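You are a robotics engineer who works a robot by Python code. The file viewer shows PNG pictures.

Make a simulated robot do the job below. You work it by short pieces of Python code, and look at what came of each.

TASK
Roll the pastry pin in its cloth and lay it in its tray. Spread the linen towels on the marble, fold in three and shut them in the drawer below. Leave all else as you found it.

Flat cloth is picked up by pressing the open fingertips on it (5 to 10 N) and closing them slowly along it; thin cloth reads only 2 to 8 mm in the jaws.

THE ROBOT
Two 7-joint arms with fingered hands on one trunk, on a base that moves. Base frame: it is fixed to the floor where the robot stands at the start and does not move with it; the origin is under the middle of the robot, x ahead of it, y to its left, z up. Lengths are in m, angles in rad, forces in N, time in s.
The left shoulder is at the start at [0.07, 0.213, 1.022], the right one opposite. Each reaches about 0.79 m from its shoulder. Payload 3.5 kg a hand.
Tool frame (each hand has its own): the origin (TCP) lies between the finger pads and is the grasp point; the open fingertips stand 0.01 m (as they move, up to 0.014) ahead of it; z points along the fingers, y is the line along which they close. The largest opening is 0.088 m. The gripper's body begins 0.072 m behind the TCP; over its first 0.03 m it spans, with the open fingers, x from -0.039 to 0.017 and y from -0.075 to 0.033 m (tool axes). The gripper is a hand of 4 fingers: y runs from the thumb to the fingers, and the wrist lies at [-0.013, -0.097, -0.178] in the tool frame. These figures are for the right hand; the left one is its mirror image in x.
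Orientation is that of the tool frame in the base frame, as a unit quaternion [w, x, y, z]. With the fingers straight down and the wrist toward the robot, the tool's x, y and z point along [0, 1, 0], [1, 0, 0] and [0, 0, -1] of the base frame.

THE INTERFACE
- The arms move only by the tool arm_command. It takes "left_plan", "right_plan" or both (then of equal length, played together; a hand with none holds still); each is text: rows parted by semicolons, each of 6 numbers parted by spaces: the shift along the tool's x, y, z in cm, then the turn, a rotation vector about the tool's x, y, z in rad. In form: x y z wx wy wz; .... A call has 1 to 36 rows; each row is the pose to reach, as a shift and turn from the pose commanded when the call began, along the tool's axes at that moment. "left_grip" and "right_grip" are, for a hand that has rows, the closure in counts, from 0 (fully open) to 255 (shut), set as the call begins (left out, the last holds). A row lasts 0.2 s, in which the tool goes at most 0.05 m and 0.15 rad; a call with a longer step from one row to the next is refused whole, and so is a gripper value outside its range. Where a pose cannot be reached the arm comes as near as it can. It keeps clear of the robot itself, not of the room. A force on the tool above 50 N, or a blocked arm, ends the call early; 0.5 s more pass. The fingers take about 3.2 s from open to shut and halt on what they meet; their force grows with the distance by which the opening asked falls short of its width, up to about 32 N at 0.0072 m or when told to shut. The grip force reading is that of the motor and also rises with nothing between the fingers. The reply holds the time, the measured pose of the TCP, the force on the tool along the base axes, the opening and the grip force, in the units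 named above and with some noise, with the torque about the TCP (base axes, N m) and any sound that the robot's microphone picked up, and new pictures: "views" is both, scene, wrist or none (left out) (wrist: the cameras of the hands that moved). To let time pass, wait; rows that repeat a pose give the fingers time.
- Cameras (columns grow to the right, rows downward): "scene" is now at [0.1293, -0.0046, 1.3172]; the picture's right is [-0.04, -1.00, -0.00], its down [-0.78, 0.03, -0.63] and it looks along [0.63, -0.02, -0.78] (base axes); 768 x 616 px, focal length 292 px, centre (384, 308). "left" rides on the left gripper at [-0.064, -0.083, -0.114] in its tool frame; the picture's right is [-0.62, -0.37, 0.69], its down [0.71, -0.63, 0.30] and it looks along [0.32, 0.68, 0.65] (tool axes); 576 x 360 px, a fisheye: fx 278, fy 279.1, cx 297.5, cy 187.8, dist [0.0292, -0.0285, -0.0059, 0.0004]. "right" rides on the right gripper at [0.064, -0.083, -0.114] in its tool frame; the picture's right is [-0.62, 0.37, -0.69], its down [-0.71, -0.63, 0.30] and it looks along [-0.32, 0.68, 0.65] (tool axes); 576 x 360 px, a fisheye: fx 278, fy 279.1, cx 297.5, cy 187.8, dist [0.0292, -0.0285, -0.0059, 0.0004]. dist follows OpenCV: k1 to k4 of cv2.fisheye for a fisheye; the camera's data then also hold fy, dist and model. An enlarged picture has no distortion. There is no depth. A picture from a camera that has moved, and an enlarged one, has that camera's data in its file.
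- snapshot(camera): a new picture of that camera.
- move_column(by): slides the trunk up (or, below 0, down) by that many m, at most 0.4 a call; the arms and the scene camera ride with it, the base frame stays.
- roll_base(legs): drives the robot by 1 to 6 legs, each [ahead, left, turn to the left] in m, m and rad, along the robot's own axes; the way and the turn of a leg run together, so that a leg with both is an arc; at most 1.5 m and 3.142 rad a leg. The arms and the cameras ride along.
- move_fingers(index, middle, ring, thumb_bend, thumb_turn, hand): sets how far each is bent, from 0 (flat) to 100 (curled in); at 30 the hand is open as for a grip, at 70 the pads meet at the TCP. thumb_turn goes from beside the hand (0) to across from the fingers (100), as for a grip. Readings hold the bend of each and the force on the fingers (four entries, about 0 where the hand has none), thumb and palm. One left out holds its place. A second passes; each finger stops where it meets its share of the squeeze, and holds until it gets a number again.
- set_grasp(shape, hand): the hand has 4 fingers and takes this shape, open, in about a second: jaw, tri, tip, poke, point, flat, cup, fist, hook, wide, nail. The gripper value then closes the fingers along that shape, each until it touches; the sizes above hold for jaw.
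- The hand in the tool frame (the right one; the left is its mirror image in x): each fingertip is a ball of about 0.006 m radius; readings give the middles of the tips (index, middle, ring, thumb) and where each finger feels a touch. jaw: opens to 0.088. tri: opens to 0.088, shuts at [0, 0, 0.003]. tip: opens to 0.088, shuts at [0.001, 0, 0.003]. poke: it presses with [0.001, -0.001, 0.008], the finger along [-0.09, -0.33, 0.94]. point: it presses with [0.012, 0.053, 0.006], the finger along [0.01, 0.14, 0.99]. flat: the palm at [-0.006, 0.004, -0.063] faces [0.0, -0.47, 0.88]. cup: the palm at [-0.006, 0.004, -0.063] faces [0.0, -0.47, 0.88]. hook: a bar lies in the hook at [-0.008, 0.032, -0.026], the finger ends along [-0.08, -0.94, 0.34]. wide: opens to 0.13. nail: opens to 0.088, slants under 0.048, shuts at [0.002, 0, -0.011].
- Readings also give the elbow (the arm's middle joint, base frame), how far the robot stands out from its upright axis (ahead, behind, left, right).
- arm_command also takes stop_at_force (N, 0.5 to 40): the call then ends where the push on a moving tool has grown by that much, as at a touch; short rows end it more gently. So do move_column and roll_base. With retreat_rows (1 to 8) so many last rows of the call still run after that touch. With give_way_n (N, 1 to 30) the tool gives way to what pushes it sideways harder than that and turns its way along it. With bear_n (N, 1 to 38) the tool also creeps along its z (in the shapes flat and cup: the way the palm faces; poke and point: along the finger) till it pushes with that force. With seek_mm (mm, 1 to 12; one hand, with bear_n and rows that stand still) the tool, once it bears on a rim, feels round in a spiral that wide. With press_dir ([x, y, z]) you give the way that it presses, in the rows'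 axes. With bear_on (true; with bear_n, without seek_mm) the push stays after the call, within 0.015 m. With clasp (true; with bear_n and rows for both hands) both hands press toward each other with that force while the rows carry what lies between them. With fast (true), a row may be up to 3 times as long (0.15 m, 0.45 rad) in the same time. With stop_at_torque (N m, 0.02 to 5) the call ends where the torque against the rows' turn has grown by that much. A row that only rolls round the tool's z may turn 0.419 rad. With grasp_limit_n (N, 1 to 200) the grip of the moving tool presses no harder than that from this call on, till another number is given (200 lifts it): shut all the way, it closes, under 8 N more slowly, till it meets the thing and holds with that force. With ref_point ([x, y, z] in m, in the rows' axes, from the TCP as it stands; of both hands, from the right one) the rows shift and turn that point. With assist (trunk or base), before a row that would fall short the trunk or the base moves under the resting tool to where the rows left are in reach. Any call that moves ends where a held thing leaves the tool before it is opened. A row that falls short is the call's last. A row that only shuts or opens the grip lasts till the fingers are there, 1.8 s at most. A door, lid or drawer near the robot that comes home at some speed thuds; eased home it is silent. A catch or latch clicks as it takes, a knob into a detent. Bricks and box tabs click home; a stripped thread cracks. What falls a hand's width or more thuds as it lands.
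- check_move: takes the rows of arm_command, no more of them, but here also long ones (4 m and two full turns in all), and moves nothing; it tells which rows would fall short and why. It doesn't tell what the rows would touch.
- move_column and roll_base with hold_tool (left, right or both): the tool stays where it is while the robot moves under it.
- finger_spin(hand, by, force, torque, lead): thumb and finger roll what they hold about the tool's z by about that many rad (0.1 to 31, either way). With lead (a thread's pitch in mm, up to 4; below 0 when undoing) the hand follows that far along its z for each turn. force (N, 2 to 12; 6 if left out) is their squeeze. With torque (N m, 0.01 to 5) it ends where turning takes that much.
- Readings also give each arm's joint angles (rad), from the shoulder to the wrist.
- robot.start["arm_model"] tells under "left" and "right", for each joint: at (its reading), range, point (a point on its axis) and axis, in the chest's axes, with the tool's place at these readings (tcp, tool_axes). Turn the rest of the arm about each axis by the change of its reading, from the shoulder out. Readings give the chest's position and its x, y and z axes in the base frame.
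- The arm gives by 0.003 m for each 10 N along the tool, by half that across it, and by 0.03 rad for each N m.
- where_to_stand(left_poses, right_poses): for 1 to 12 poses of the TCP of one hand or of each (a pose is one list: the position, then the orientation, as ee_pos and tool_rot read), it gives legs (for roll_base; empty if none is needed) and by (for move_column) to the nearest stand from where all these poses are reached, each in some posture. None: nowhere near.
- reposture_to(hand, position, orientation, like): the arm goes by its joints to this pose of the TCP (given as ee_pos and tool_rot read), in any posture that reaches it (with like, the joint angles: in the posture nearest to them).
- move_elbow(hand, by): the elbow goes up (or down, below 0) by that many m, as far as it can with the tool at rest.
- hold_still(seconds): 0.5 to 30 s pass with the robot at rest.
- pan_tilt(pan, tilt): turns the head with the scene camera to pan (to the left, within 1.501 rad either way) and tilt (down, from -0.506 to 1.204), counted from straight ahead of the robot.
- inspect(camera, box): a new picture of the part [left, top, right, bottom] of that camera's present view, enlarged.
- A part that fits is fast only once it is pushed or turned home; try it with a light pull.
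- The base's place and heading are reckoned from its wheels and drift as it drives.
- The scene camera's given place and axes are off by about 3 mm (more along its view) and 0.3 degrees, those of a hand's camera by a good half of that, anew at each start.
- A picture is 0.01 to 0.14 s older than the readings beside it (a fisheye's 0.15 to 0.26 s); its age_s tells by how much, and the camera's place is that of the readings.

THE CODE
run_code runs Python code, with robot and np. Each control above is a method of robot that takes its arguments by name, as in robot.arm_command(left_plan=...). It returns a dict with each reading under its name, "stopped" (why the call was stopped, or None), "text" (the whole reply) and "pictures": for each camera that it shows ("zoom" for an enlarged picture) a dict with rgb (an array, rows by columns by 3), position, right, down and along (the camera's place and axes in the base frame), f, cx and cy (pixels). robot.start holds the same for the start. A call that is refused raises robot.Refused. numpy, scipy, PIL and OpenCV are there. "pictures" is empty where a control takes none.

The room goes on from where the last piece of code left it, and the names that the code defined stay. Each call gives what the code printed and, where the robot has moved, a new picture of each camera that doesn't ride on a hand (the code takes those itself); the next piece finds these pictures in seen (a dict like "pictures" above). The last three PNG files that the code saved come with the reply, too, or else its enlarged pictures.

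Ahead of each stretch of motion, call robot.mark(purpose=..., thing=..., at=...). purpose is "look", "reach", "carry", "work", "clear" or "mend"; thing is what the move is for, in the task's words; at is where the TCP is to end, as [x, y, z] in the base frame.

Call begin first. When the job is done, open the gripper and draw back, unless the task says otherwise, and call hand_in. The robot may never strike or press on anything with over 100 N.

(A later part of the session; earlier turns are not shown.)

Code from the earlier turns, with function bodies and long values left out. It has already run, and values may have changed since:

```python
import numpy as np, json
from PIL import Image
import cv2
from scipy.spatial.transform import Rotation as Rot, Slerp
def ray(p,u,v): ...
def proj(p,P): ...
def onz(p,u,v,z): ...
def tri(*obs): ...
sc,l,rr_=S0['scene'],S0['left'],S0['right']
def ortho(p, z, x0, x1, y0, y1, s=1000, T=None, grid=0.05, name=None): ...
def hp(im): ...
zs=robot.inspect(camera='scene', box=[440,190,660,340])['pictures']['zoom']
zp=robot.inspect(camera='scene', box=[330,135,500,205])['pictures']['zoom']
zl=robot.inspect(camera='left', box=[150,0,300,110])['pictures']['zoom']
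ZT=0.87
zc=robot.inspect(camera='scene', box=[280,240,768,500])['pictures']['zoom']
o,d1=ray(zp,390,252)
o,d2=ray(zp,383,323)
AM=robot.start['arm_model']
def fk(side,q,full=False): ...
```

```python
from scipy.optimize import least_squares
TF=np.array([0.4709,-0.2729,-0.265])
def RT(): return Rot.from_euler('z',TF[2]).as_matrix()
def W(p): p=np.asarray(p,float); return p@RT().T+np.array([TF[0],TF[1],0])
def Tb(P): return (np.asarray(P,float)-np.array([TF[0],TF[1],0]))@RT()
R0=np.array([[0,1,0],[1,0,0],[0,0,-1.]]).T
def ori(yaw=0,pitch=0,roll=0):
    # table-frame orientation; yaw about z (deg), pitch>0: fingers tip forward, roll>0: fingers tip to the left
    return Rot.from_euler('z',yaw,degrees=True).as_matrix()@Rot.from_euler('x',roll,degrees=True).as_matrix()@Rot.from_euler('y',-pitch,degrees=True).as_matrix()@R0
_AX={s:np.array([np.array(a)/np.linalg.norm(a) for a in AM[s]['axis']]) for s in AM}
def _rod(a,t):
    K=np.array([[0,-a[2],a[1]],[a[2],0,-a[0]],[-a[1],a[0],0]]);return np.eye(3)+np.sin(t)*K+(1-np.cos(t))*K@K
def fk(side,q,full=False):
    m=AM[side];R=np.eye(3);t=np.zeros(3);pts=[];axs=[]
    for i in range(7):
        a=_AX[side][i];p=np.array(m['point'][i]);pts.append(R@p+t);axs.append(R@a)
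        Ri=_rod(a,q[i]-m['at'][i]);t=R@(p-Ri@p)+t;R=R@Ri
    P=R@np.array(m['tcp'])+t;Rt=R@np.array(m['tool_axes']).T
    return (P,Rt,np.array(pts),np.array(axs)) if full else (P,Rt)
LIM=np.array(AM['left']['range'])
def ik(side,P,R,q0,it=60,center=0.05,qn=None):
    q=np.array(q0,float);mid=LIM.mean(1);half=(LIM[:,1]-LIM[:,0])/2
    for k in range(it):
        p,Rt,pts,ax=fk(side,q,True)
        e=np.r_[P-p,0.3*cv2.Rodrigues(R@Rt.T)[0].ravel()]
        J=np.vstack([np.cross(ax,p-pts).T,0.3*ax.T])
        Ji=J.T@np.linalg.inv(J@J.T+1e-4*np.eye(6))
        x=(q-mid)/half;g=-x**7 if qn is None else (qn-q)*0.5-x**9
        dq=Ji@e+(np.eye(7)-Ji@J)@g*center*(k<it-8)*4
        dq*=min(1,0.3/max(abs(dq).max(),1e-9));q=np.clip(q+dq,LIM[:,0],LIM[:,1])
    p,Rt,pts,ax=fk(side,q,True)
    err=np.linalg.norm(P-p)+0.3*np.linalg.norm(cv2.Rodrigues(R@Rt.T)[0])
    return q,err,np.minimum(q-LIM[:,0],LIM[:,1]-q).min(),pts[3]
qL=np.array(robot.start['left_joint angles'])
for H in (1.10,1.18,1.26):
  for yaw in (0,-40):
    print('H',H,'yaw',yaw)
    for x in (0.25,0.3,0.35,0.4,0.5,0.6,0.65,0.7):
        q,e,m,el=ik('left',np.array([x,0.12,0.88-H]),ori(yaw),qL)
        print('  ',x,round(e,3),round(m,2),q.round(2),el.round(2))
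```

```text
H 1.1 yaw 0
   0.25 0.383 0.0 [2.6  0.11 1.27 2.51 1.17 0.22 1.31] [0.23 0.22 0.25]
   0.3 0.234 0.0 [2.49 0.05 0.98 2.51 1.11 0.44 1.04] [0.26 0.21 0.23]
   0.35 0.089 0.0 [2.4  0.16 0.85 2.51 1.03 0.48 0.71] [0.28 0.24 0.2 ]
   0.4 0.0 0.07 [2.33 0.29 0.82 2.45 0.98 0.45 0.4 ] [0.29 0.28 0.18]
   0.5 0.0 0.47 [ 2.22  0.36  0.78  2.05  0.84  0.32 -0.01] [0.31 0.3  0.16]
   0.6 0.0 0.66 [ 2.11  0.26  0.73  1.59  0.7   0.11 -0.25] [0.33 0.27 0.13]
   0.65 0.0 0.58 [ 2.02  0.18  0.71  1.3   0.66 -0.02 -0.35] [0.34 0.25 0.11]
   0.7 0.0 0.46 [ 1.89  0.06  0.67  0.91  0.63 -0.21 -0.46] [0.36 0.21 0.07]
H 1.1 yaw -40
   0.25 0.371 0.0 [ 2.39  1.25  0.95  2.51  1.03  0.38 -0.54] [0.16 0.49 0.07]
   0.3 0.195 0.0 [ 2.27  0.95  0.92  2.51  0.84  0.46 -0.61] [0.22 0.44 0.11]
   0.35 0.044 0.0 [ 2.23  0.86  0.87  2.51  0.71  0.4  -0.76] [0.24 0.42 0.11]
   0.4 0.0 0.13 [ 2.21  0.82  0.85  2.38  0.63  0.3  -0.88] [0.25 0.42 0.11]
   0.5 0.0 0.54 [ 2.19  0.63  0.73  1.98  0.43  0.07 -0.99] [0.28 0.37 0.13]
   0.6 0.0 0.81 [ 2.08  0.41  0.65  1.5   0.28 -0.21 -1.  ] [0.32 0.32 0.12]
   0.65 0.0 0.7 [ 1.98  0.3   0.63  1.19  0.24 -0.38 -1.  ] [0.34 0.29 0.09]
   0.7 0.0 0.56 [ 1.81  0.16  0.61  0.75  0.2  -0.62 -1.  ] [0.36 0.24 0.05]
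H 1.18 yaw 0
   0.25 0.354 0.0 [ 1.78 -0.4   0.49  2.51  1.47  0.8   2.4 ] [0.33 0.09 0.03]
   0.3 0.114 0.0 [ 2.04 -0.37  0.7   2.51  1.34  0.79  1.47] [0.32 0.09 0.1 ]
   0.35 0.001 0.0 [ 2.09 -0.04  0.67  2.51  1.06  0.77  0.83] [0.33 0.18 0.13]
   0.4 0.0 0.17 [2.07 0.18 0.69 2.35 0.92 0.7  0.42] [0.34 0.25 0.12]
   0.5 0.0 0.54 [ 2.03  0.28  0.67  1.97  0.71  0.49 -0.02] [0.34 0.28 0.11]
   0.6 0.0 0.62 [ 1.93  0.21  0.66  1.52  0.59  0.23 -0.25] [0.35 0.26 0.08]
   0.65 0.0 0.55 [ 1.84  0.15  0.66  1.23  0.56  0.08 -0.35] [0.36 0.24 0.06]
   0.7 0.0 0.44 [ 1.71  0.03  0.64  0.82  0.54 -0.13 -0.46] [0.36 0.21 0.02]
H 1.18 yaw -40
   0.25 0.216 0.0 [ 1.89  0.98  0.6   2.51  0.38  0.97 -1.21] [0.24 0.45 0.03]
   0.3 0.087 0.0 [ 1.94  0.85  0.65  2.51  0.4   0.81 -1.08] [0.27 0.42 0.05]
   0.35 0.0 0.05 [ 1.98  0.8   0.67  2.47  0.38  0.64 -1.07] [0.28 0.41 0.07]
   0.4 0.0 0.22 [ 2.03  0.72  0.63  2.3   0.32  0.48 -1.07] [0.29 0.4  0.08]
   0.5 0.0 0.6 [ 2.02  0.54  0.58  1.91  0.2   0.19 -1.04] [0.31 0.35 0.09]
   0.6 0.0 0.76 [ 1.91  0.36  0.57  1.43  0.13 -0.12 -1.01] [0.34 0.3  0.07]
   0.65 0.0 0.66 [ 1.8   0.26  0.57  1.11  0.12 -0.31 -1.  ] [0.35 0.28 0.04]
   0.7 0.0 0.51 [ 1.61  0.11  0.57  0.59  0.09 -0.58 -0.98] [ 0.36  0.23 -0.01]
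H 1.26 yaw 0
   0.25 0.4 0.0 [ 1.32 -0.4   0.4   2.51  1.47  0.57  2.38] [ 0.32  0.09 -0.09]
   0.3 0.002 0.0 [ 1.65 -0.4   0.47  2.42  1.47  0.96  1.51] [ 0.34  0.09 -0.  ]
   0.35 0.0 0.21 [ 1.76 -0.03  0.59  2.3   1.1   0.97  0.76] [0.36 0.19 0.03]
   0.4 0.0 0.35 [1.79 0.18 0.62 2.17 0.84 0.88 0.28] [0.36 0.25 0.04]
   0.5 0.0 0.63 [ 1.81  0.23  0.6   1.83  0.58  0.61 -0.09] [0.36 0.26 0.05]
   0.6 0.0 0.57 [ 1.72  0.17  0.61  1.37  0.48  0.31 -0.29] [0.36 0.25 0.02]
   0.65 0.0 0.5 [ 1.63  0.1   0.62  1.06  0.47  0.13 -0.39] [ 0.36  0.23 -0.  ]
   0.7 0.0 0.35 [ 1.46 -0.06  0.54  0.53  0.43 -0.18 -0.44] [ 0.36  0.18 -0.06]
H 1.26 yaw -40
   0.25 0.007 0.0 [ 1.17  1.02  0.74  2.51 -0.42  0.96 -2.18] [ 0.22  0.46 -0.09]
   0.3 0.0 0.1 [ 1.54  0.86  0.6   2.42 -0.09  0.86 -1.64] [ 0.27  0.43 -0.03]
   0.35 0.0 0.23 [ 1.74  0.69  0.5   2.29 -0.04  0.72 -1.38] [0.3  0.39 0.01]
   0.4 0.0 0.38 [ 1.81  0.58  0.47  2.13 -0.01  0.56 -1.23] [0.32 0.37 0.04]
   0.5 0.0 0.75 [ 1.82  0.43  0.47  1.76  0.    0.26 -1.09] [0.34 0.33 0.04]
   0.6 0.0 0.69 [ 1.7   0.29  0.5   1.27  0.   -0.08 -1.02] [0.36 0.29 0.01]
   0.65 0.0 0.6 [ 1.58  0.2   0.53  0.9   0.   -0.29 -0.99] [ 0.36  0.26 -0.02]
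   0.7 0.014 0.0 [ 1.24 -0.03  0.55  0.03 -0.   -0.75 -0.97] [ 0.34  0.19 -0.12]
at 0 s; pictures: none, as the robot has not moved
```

```python
import time
st=dict(robot.start)
def upd(r):
    for k,v in r.items():
        if k not in('pictures',): st[k]=v
    return r
def q2R(q): return Rot.from_quat([q[1],q[2],q[3],q[0]]).as_matrix()
def R2q(R): x=Rot.from_matrix(R).as_quat(); return [float(x[3]),float(x[0]),float(x[1]),float(x[2])]
def pose(s): return Tb(st[s+'_ee_pos']),RT().T@q2R(st[s+'_tool_rot'])
def ypr(R):
    a=Rot.from_matrix(R@R0.T).as_euler('ZXY',degrees=True); return np.array([a[0],-a[2],a[1]]).round(1)
def base():
    x,y,h=st['robot x, y, heading']; p=Tb([x,y,0]); return np.array([p[0],p[1],h-TF[2]])
def show():
    print('t',st['t'],'stopped',st['stopped'],'base',base(),'chest z',st['chest position'][2])
    for s in('left','right'):
        p,R=pose(s);print(' ',s,p,ypr(R),'F',(np.array(st[s+'_ft_force'])@RT()).round(1),'open',st[s+'_opening'],'gf',st[s+'_grasp_force'],'ff',st[s+'_finger forces'],'q',np.round(st[s+'_joint angles'],2))
def drive(u,v,yaw=0,**kw):
    b=base();d=np.array([u-b[0],v-b[1]]);c,s=np.cos(b[2]),np.sin(b[2])
    leg=[float(c*d[0]+s*d[1]),float(-s*d[0]+c*d[1]),float(yaw-b[2])]
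    return upd(robot.roll_base(legs=[leg],**kw))
def mark(purpose,thing,at): robot.mark(purpose=purpose,thing=thing,at=[float(x) for x in W(at)])
print(base())
mark('reach','pastry pin',[0.492,0.38,0.90])
upd(robot.move_column(by=0.18));show()
b=base();d=np.array([-0.27-b[0],0.275-b[1]]);print(d)
```

```text
[-0.5254  0.1418  0.266 ]
t 2.8 stopped None base [-0.5254  0.1418  0.266 ] chest z 1.2012
  left [-0.0426  0.2423  1.0816] [15.3 -0.4  0.6] F [-0.2 -0.1  0.2] open 0.0876 gf 0.2 ff [0.1, 0.1, 0.0, 0.0, 0.0, 0.0] q [ 2.44 -0.06  0.99  1.78  0.96 -0.11  0.23]
  right [-0.0844 -0.206   1.1178] [15.3  0.4  0.2] F [-0.2  0.1  0.4] open 0.0877 gf 0.2 ff [0.0, 0.0, 0.0, 0.0, 0.0, 0.1] q [ 2.64  0.06 -1.44  2.18 -1.21 -0.26 -0.69]
[0.2554 0.1332]
at 3 s; pictures: scene
```

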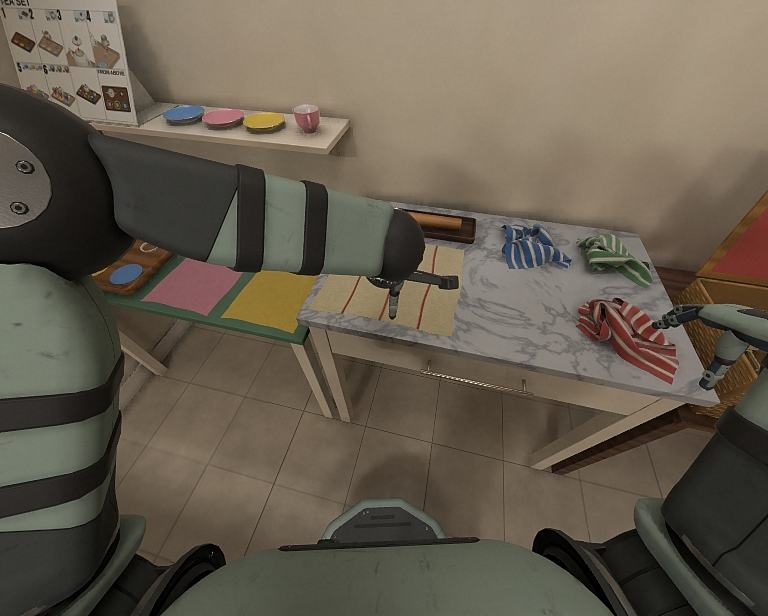

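```python
s1=seen['scene'];print(s1['position'],s1['along'],sc['along'])
zs1=robot.inspect(camera='scene', box=[450,230,620,380])['pictures']['zoom']
for z in np.arange(0.855,0.89,0.005):
    a=hp(ortho(zs,z,0.48,0.72,-0.52,-0.27,grid=0)); b=hp(ortho(zs1,z,0.50,0.70,-0.50,-0.29,grid=0))
    m=cv2.matchTemplate(a,b,cv2.TM_CCOEFF_NORMED); i=np.unravel_index(m.argmax(),m.shape)
    print(round(z,3),m.max().round(3),np.array(i)-20)
X,e=tri((sc,630/2,133/2),(s1,329,143));print('shelf corner',Tb(X),e)
X,e=tri((sc,575/2,600/2),(s1,302,337));print('green corner',Tb(X),e)
for n,(u,v) in dict(legL=(351,422),legL2=(342,421),legG=(332,417),legR=(531,468),legR2=(541,470),brown=(553,473)).items(): print(n,Tb(onz(s1,u,v,0)))
for n,(u,v) in dict(b1=(362,499),b2=(407,499),b3=(440,520),b4=(447,540)).items():
    print(n,onz(s1,u,v,0.2),onz(s1,u,v,0.3))
print(tri((sc,362,491),(s1,364,499)))
def top(p,u0=-0.1,u1=0.68,v0=-0.6,v1=0.6,z=None,s=1000,name='top.png',grid=0.05): return ortho(p,ZT if z is None else z,u0,u1,v0,v1,s=s,T=TF,name=name,grid=grid)
top(robot.inspect(camera='scene', box=[280,150,740,450])['pictures']['zoom']);
```

```text
[ 0.1301 -0.0051  1.4969] [ 0.6268 -0.0219 -0.7789] [ 0.627  -0.022  -0.7787]
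0.855 0.964 [-8  8]
0.86 0.973 [-7  7]
0.865 0.975 [-5  6]
0.87 0.98 [-4  4]
0.875 0.979 [-3  3]
0.88 0.98 [-1  1]
0.885 0.973 [0 0]
0.89 0.956 [ 2 -1]
shelf corner [0.464  0.5425 1.1288] [0.0045, 0.0045]
green corner [0.0365 0.5378 0.7206] [0.0, 0.0]
legL [0.0231 0.4392 0.    ]
legL2 [0.0176 0.4847 0.    ]
legG [0.0251 0.5403 0.    ]
legR [ 0.0123 -0.4219  0.    ]
legR2 [ 0.0141 -0.4655  0.    ]
brown [ 0.0137 -0.5171  0.    ]
b1 [0.2613 0.0742 0.2   ] [0.2512 0.0681 0.3   ]
b2 [ 0.2551 -0.0938  0.2   ] [ 0.2455 -0.087   0.3   ]
b3 [ 0.1873 -0.207   0.2   ] [ 0.1829 -0.1914  0.3   ]
b4 [ 0.1304 -0.2225  0.2   ] [ 0.1304 -0.2057  0.3   ]
(array([0.2491, 0.0581, 0.3231]), [0.0019, 0.0019])
at 3 s; pictures: top.png
```

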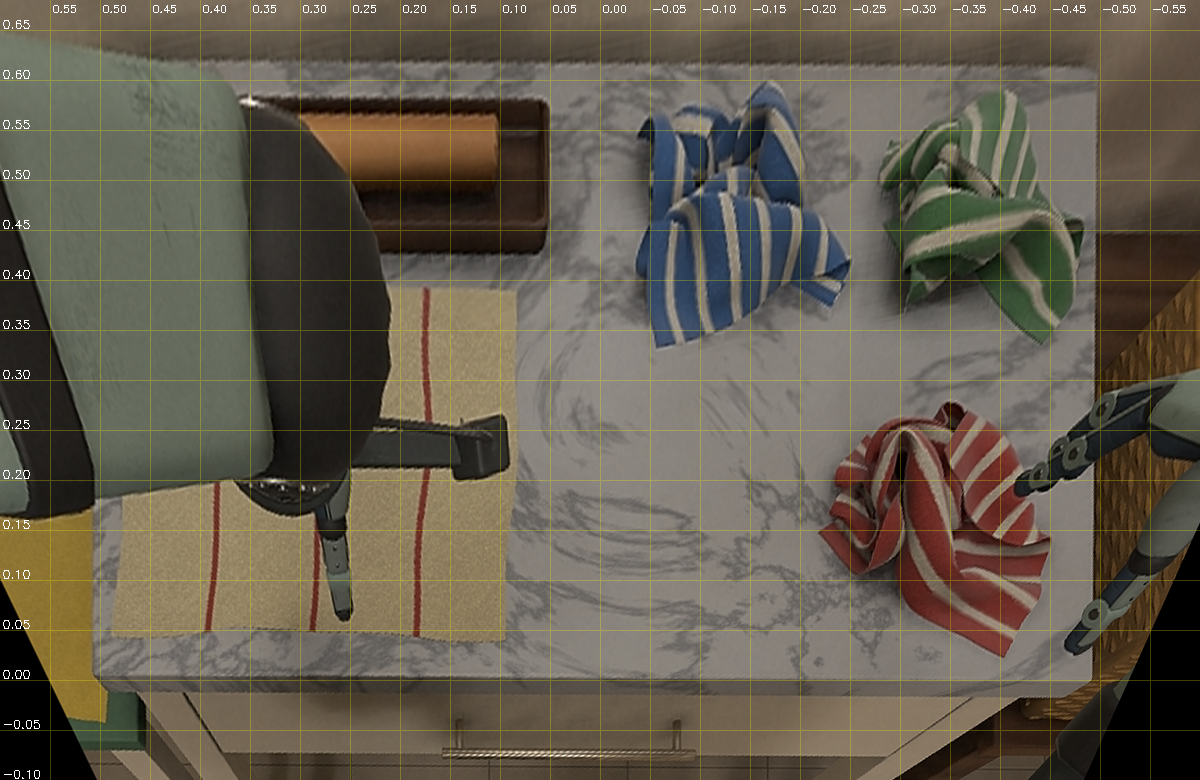

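```python
r=drive(-0.25,0.275);show();print(r['text'][-400:])
s2=r['pictures']['scene']
top(s2);
```

```text
t 5.6 stopped None base [-0.2347  0.2316 -0.013 ] chest z 1.2013
  left [0.2606 0.2028 1.0814] [-0.7 -0.6  0.6] F [-0.2  0.   0.1] open 0.0876 gf 0.1 ff [0.1, 0.0, 0.0, 0.0, 0.0, 0.0] q [ 2.44 -0.06  0.99  1.78  0.96 -0.11  0.23]
  right [ 0.0977 -0.217   1.118 ] [-0.5  0.3  0.2] F [-0.3  0.2  0.4] open 0.0877 gf 0.0 ff [0.0, 0.0, 0.0, 0.0, 0.0, 0.1] q [ 2.64  0.06 -1.44  2.18 -1.21 -0.26 -0.69]
ht_joint angles: [2.642, 0.061, -1.443, 2.178, -1.208, -0.257, -0.689]
right_elbow: [0.4421, -0.2921, 1.4571]
trunk travel left (down, up): [-0.764, 0.076]
robot x, y, heading: [0.3051, 0.0121, -0.278]
stands out: [0.56, 0.26, 0.27, 0.52]
chest position: [0.3111, 0.014, 1.2013]
chest axes: [[0.9617, -0.2741, -0.0036], [0.2741, 0.9617, 0.0013], [0.0031, -0.0022, 1.0]]
head pan, tilt: [-0.037, 0.89]
at 6 s; pictures: scene, top.png
```

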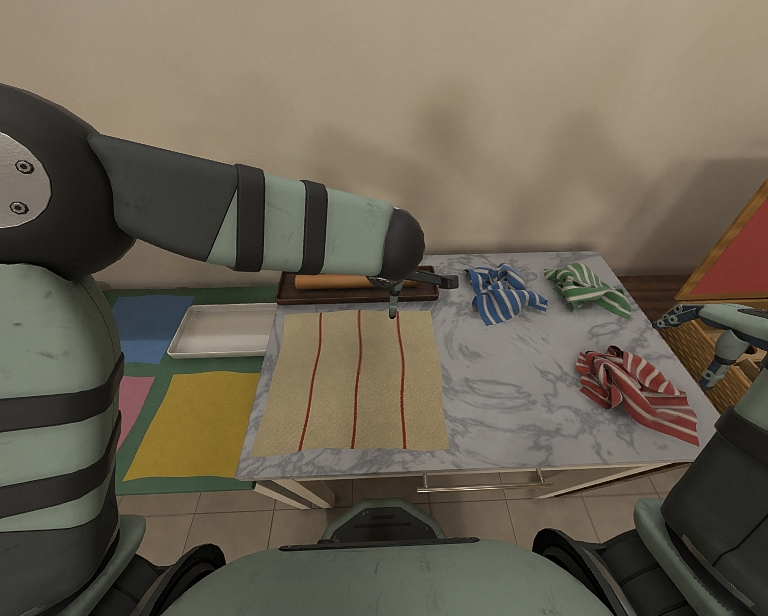

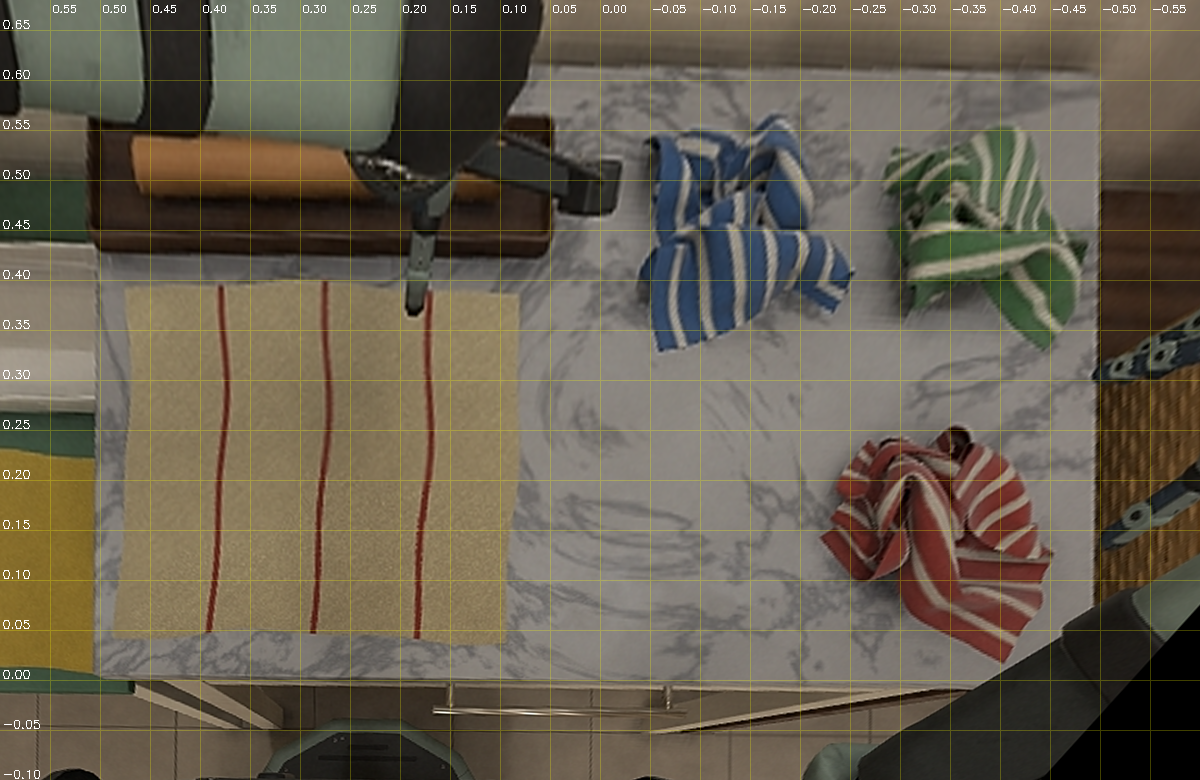

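```python
z2=robot.inspect(camera='scene', box=[270,240,450,330])['pictures']['zoom']
Image.fromarray(z2['rgb']).save('a.png')
def Wp(p,u,v,z): return Tb(onz(p,u,v,z))
# ---- motion helpers
def dense(P0,R0_,wps,vmax=0.04,wmax=0.13,ease=True,n=None,smooth=0.02):
    """wps: list of (pos,R) in table frame -> fine path, with rounded corners"""
    Ps=[np.array(P0,float)]+[np.array(w[0],float) for w in wps];Rs=[R0_]
    for w in wps: Rs.append(Rs[-1] if w[1] is None else w[1])
    seg=[max(np.linalg.norm(Ps[i+1]-Ps[i])/vmax,np.linalg.norm(Rot.from_matrix(Rs[i+1]@Rs[i].T).as_rotvec())/wmax,1e-3) for i in range(len(wps))]
    return Ps,Rs,np.array(seg)
def plan(left=None,right=None,vmax=0.04,wmax=0.13,ease=True,start=None,hold=0,sm=True):
    D={}
    for s,w in(('left',left),('right',right)):
        if w is None: continue
        p,R=(start or {}).get(s) or pose(s)
        D[s]=dense(p,R,w,vmax,wmax)
    segs=[d[2] for d in D.values()]
    if len(segs)==2:
        if len(segs[0])==len(segs[1]):
            m=np.maximum(*segs);segs=[m,m]
        else:
            T=max(x.sum() for x in segs);segs=[x*T/x.sum() for x in segs]
    T=segs[0].sum()
    n=int(np.ceil(T+(1.5 if ease and T>1.5 else 0)))
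    w=np.ones(n)
    if ease and n>=4: w[0]=0.55;w[-1]=0.3;w[-2]=0.7
    ts=np.cumsum(w)/w.sum()*T
    out={}
    for (s,(Ps,Rs,_)),sg in zip(D.items(),segs):
        k=np.r_[0,np.cumsum(sg)];Ps=np.array(Ps);sl=Slerp(k,Rot.from_matrix(np.array(Rs)))
        f=lambda t:np.array([np.interp(t,k,Ps[:,i]) for i in range(3)])
        L=[]
        for t in ts:
            t=min(t,k[-1]);h=min(0.6,t,k[-1]-t) if sm else 0
            L.append(((f(t-h)+2*f(t)+f(t+h))/4,sl(t).as_matrix()))
        out[s]=L+[L[-1]]*hold
    return out
def rows(s,L,start=None):
    p0,R_=(start or {}).get(s) or pose(s)
    return '; '.join(' '.join(f'{x:.4f}' for x in np.r_[100*R_.T@(p-p0),Rot.from_matrix(R_.T@R).as_rotvec()]) for p,R in L)
def cnt(w): return int(round(np.clip(255*(1-w/0.088),0,255)))
def run(pl,lg=None,rg=None,start=None,quiet=False,**kw):
    a={s+'_plan':rows(s,L,start) for s,L in pl.items()}
    if lg is not None:a['left_grip']=cnt(lg)
    if rg is not None:a['right_grip']=cnt(rg)
    r=upd(robot.arm_command(**a,**kw))
    if not quiet:
        show()
        ex=[x for x in r['text'].split('\n') if not any(x.startswith(k+':') for k in r.keys())]
        if ex: print('  >>',ex)
        for s,L in pl.items():
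            e=np.linalg.norm(pose(s)[0]-L[-1][0])
            if e>0.003: print('  off',s,(pose(s)[0]-L[-1][0]))
    return r
def chk(pl,start=None):
    r=robot.check_move(**{s+'_plan':rows(s,L,start) for s,L in pl.items()});print(len(next(iter(pl.values()))),'rows:',r['text']);return r
def sim(pl):
    C=np.array(st['chest position']);A=np.array(st['chest axes']).T
    for s,L in pl.items():
        q=np.array(st[s+'_joint angles']);o=[]
        for p,R in L:
            q,e,m,el=ik(s,A.T@(W(p)-C),A.T@RT()@R,q,it=20);o.append((e,m))
        o=np.array(o);print(s,'maxerr',o[:,0].max().round(4),'minmargin',o[:,1].min().round(2),'q end',q.round(2),'elbow',Tb(A@el+C))
Rg=ori(0,12)
pl=plan(left=[([0.44,0.38,1.00],Rg),([0.492,0.38,0.90],Rg)],right=[([0.44,0.18,1.00],Rg),([0.492,0.18,0.90],Rg)])
chk(pl);sim(pl)
```

```text
18 rows: every row is in reach
left fingertips at the last pose, as now bent (base frame): [[1.089, -0.051, 0.91], [1.094, -0.038, 0.909], [1.097, -0.024, 0.912], [0.997, -0.021, 0.89]]
right fingertips at the last pose, as now bent (base frame): [[1.039, -0.235, 0.91], [1.037, -0.249, 0.909], [1.032, -0.262, 0.912], [0.944, -0.214, 0.89]]
left maxerr 0.0 minmargin 0.37 q end [ 1.68  0.21  0.76  0.97  0.43  0.2  -0.59] elbow [0.1348 0.4855 1.2112]
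right maxerr 0.0 minmargin 0.18 q end [ 1.61 -0.09  0.73  0.71  0.53  0.12 -0.47] elbow [0.1285 0.0662 1.1915]
at 6 s; pictures: scene, a.png
```

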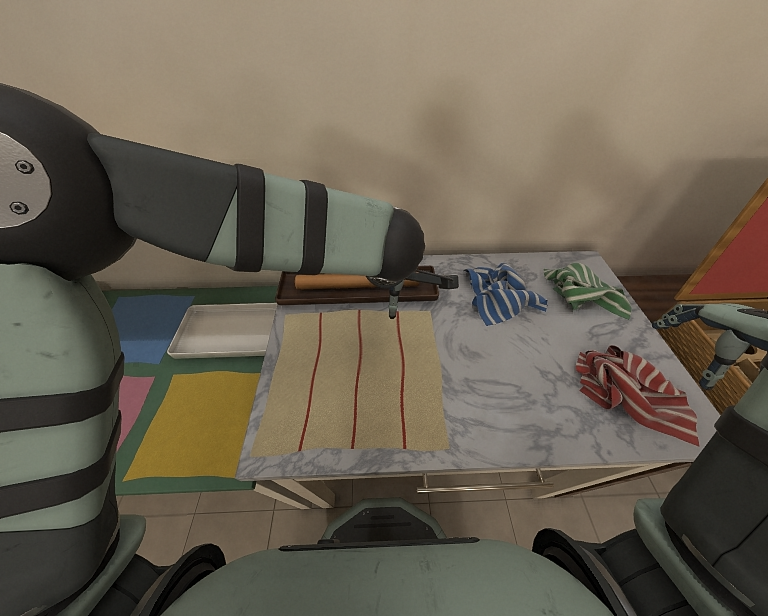

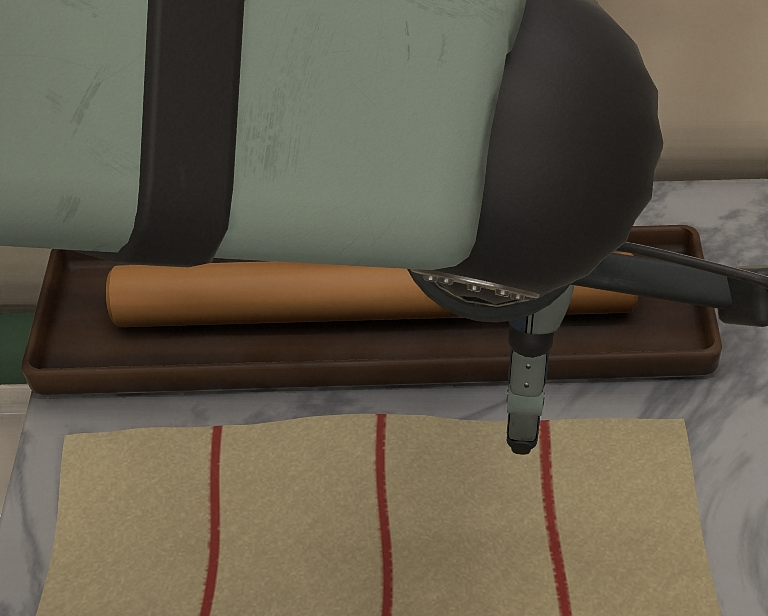

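```python
print('pin R',Wp(z2,637,283,0.898),'L',Wp(z2,110,297,0.898), 'rim',Wp(z2,22,365,0.895),Wp(z2,720,350,0.895),Wp(z2,697,226,0.895))
X,e=tri((zp,648,315),(z2,637,283));print(Tb(X),e)
X,e=tri((zp,132,261),(z2,110,295));print(Tb(X),e)
X,e=tri((zp,722,381),(z2,718,352));print('rim',Tb(X),e)
X,e=tri((zp,669,437),(z2,685,419));print('cloth',Tb(X),e)
mark('reach','pastry pin',[0.492,0.38,0.90])
pl=plan(left=[([0.38,0.385,1.04],ori(0,8)),([0.475,0.385,0.965],Rg)],right=[([0.33,0.10,1.07],ori(0,8)),([0.475,0.18,0.965],Rg)])
chk(pl)
r=run(pl,lg=0.07,rg=0.07,views='both')
def save(p,name,k=2): Image.fromarray(p['rgb']).resize((p['rgb'].shape[1]*k,p['rgb'].shape[0]*k),Image.LANCZOS).save(name)
P1=r['pictures'];save(P1['left'],'l.png');save(P1['right'],'r.png')
```

```text
pin R [0.4793 0.1012 0.898 ] L [0.484  0.4522 0.898 ] rim [0.4295 0.501  0.895 ] [0.4197 0.0547 0.895 ] [0.5355 0.0516 0.895 ]
[0.4655 0.1062 0.9115] [0.002, 0.002]
[0.4805 0.4518 0.9032] [0.0013, 0.0013]
rim [0.4127 0.0587 0.901 ] [0.0006, 0.0006]
cloth [0.3736 0.0842 0.8831] [0.0014, 0.0014]
17 rows: every row is in reach
left fingertips at the last pose, as now bent (base frame): [[1.074, -0.041, 0.975], [1.078, -0.028, 0.974], [1.081, -0.015, 0.977], [0.981, -0.011, 0.955]]
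right fingertips at the last pose, as now bent (base frame): [[1.023, -0.23, 0.975], [1.02, -0.244, 0.974], [1.016, -0.257, 0.977], [0.928, -0.21, 0.955]]
t 10.7 stopped None base [-0.2347  0.2316 -0.013 ] chest z 1.2011
  left [0.4731 0.3861 0.9669] [ 0.  11.9 -0.3] F [-0.1 -0.  -0.1] open 0.07 gf 0.1 ff [0.0, 0.1, 0.0, 0.0, 0.1, 0.0] q [ 1.96  0.22  0.58  1.26  0.43  0.18 -0.37]
  right [0.473  0.1806 0.9674] [-0. 12. -0.] F [-0.3  0.2  0. ] open 0.07 gf 0.0 ff [0.0, 0.0, 0.0, 0.0, 0.1, 0.0] q [ 1.99 -0.24  0.24  1.11  0.31 -0.01  0.1 ]
  off right [-0.002   0.0006  0.0024]
at 11 s; pictures: scene, l.png, r.png
```

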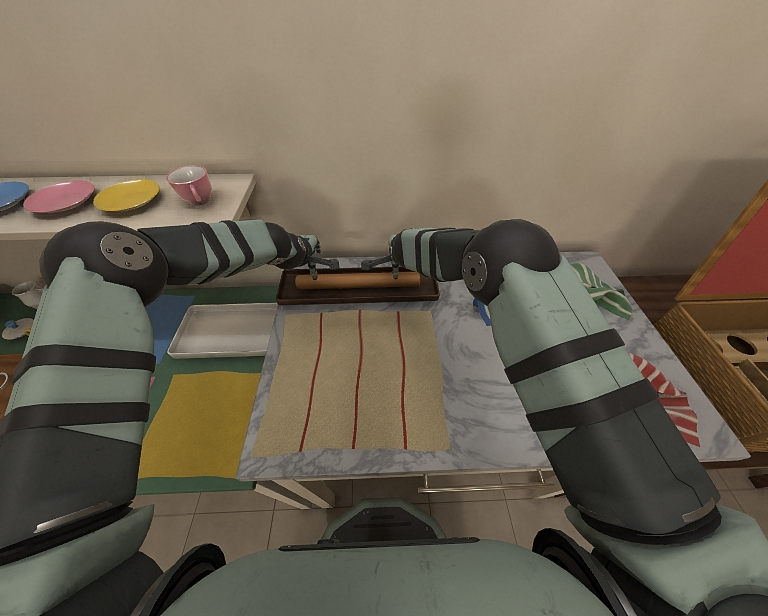

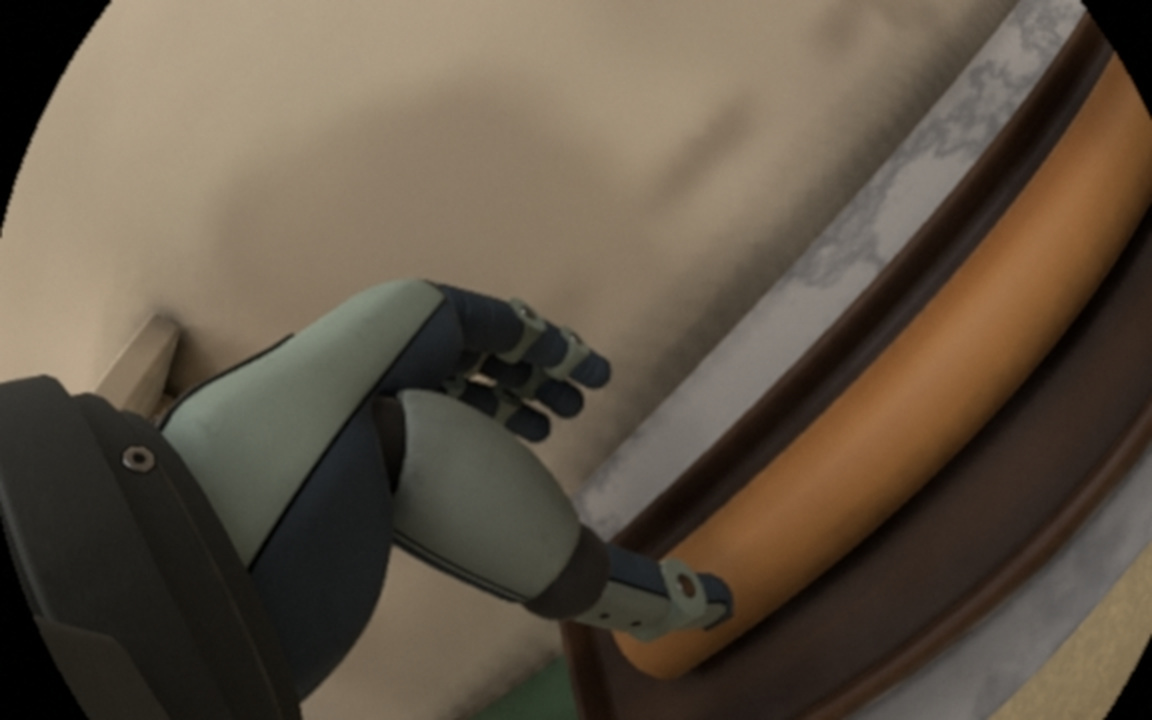

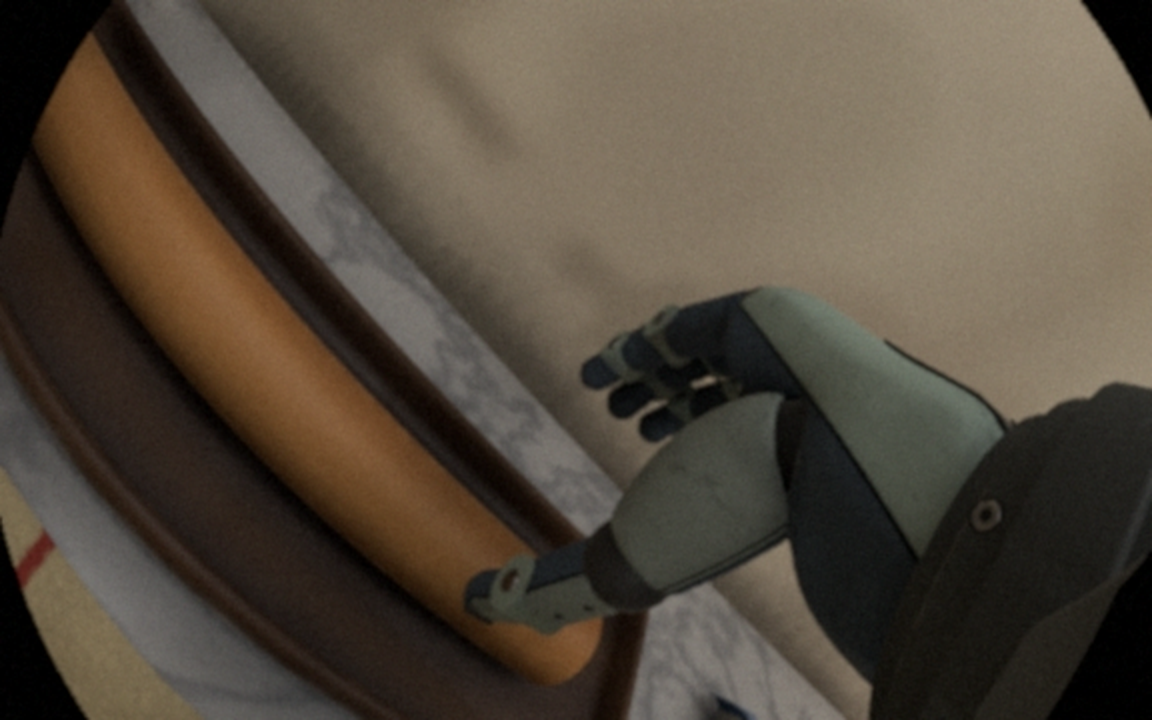

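```python
z3=robot.inspect(camera='scene', box=[290,250,430,310])['pictures']['zoom']
Image.fromarray(z3['rgb']).save('a.png')
def pinmask(im):
    h=cv2.cvtColor(cv2.GaussianBlur(im,(0,0),1),cv2.COLOR_RGB2HSV);return (h[...,0]>6)&(h[...,0]<19)&(h[...,1]>135)&(h[...,2]>62)
for k,p in (('z',z3),('l',P1['left']),('r',P1['right'])):
    m=pinmask(p['rgb']);o=p['rgb'].copy()
    cs,_=cv2.findContours(m.astype(np.uint8),cv2.RETR_EXTERNAL,cv2.CHAIN_APPROX_NONE);cv2.drawContours(o,cs,-1,(0,255,0),1)
    Image.fromarray(o).save(f'm_{k}.png')
obsL=[(760,480),(850,380),(960,255),(1060,130),(760,622),(870,530),(1000,405),(1100,285)]
obsR=[(150,135),(250,278),(350,398),(450,498),(80,240),(170,368),(290,492),(410,595)]
def cyl(x,obs):
    a=W([x[0],0.28,x[1]]);d=RT()@np.array([x[2],1,0.]);d/=np.linalg.norm(d);res=[]
    for p,u,v in obs:
        o,r_=ray(p,u,v);n=np.cross(d,r_);n/=np.linalg.norm(n);res.append(abs((a-o)@n)-x[3])
    return np.array(res)
def edgepts(p,m):
    cs,_=cv2.findContours(m.astype(np.uint8),cv2.RETR_EXTERNAL,cv2.CHAIN_APPROX_NONE);c=max(cs,key=len)[:,0]
    return [(p,u+.5,v+.5) for u,v in c[::4]]
for nm,ps in (('all',[z3,P1['left'],P1['right']]),('zl',[z3,P1['left']]),('zr',[z3,P1['right']]),('zz',[z3,zp])):
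    ob=sum([edgepts(p,pinmask(p['rgb'])) for p in ps],[])
    f=least_squares(cyl,[0.48,0.9,0,0.021],args=(ob,),loss='cauchy',f_scale=0.001);print(nm,f.x,np.median(abs(f.fun)))
```

```text
all [0.4433 0.9428 0.0131 0.0147] 0.0013131142665889547
zl [0.442  0.9441 0.0137 0.0145] 0.0007565023859891426
zr [0.4612 0.9245 0.0119 0.0155] 0.000615392552797989
zz [0.4749 0.9106 0.0106 0.0156] 0.00041618469811257296
at 11 s; pictures: m_z.png, m_l.png, m_r.png
```

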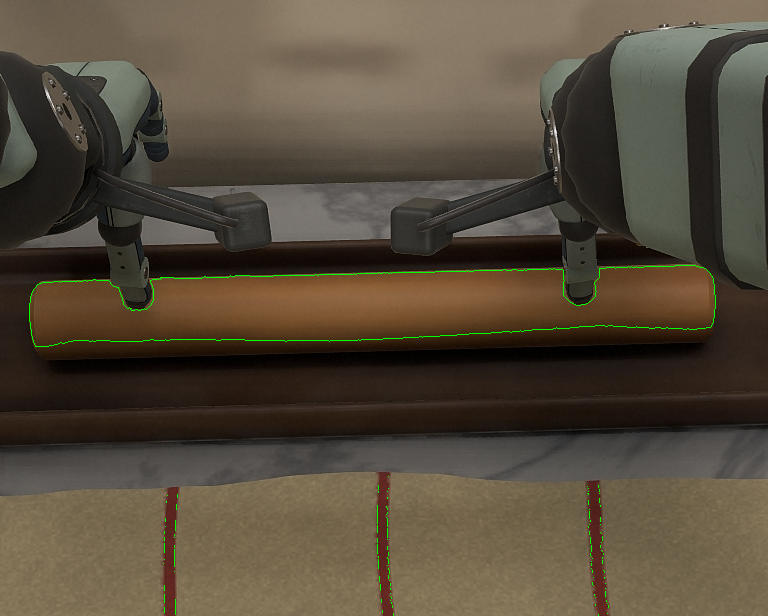

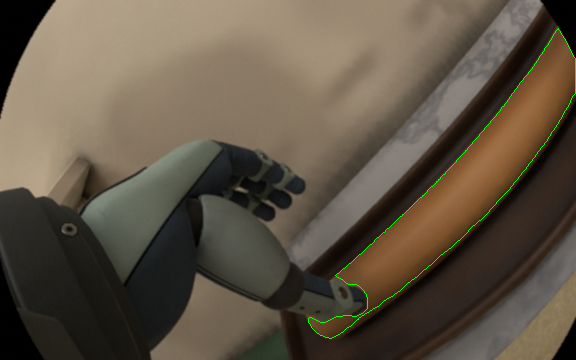

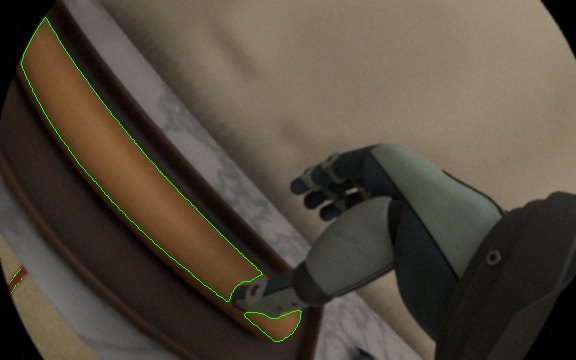

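```python
obz=[(z3,u,v) for u,v in [(60,281),(250,276),(384,273),(520,269.5),(680,265.5),(70,361),(250,356),(384,352),(520,348),(680,343)]]
for nm,ps in (('l',[P1['left']]),('r',[P1['right']])):
    ob=obz*6+sum([edgepts(p,pinmask(p['rgb'])) for p in ps],[])
    f=least_squares(cyl,[0.48,0.9,0,0.021],args=(ob,),loss='cauchy',f_scale=0.001);print(nm,f.x,np.median(abs(f.fun)))
X,e=tri((z3,31,312),(P1['left'],308,317));print('Lend',Tb(X),e)
X,e=tri((z3,714,296),(P1['right'],300,321));print('Rend',Tb(X),e)
X,e=tri((P1['right'],24,267),(s2,398,311));print('stripe far',Tb(X),e)
X,e=tri((P1['left'],287,250),(s2,283,256));print('far-left corner',Tb(X),e)
# hand check: thumb tips seen from the head
for s,(u,v) in (('left',(138,296)),('right',(580,291))):
    tip=np.array(st[s+'_ee_pos'])+q2R(st[s+'_tool_rot'])@np.array(st[s+'_fingertips'][3]);print(s,proj(z3,tip),(u,v),Tb(tip))
for z in np.arange(0.855,0.90,0.005):
    a=hp(ortho(z3,z,0.535,0.63,0.10,0.40,T=TF,grid=0)); 
    b=hp(ortho(P1['right'],z,0.565,0.605,0.15,0.3,T=TF,grid=0))
    m=cv2.matchTemplate(a,b,cv2.TM_CCOEFF_NORMED); i=np.unravel_index(m.argmax(),m.shape)
    print(round(z,3),m.max().round(3),np.array(i)-[25,100])
```

```text
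l [0.4564 0.9201 0.0208 0.0166] 0.0005113759947315364
r [0.4779 0.8998 0.0075 0.0188] 0.0004094288486113807
Lend [0.4662 0.4456 0.9221] [0.0004, 0.0004]
Rend [0.4736 0.1021 0.9133] [0.0027, 0.0027]
stripe far [0.3614 0.2197 0.9386] [0.0502, 0.0502]
far-left corner [0.6631 0.5356 0.8302] [0.01, 0.01]
left [133.1313 309.8122] (138, 296) [0.4333 0.386  0.9551]
right [569.3113 293.2298] (580, 291) [0.4331 0.1808 0.9563]
0.855 0.716 [ -3 -61]
0.86 0.615 [ -1 -81]
0.865 0.536 [ 6 46]
0.87 0.519 [ 8 46]
0.875 0.499 [10 46]
0.88 0.593 [ -6 -66]
0.885 0.681 [ -5 -50]
0.89 0.749 [ -6 -47]
0.895 0.811 [ -7 -47]
0.9 0.839 [ -7 -51]
at 11 s; pictures: none, as the robot has not moved
```

```python
Rg=ori(0,9)
pl=plan(left=[([0.478,0.385,0.93],Rg),([0.478,0.385,0.900],Rg)],right=[([0.479,0.18,0.93],Rg),([0.479,0.18,0.900],Rg)],vmax=0.02)
chk(pl)
r=run(pl,stop_at_force=5,views='both')
P1=r['pictures'];save(P1['left'],'l.png');save(P1['right'],'r.png')
Image.fromarray(robot.inspect(camera='scene', box=[290,250,430,310])['pictures']['zoom']['rgb']).save('a.png')
```

```text
5 rows: every row is in reach
left fingertips at the last pose, as now bent (base frame): [[1.07, -0.041, 0.903], [1.075, -0.028, 0.903], [1.078, -0.015, 0.906], [0.995, -0.016, 0.89]]
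right fingertips at the last pose, as now bent (base frame): [[1.021, -0.23, 0.903], [1.018, -0.244, 0.903], [1.014, -0.257, 0.906], [0.941, -0.214, 0.89]]
t 14.0 stopped stopped in row 5 (right hand): the force on the tool changed by as much as was asked; the commanded pose now lies on the row's line, as far along as the tool got base [-0.2347  0.2316 -0.013 ] chest z 1.2011
  left [0.4777 0.3853 0.9071] [-0.1  9.4  0. ] F [-0.2  0.   0. ] open 0.07 gf 0.1 ff [0.0, 0.1, 0.0, 0.0, 0.1, 0.0] q [ 1.8   0.16  0.55  1.1   0.38  0.14 -0.39]
  right [0.4809 0.1798 0.9096] [-0.1  9.2 -0.2] F [-0.3  0.3  1.9] open 0.0699 gf 0.1 ff [0.1, 1.8, 0.0, 0.0, 0.0, 0.0] q [ 1.79 -0.26  0.2   0.9   0.3  -0.07  0.07]
  off left [-0.0003  0.0003  0.0071]
  off right [ 0.0019 -0.0002  0.0096]
at 14 s; pictures: scene, l.png, r.png, a.png
```

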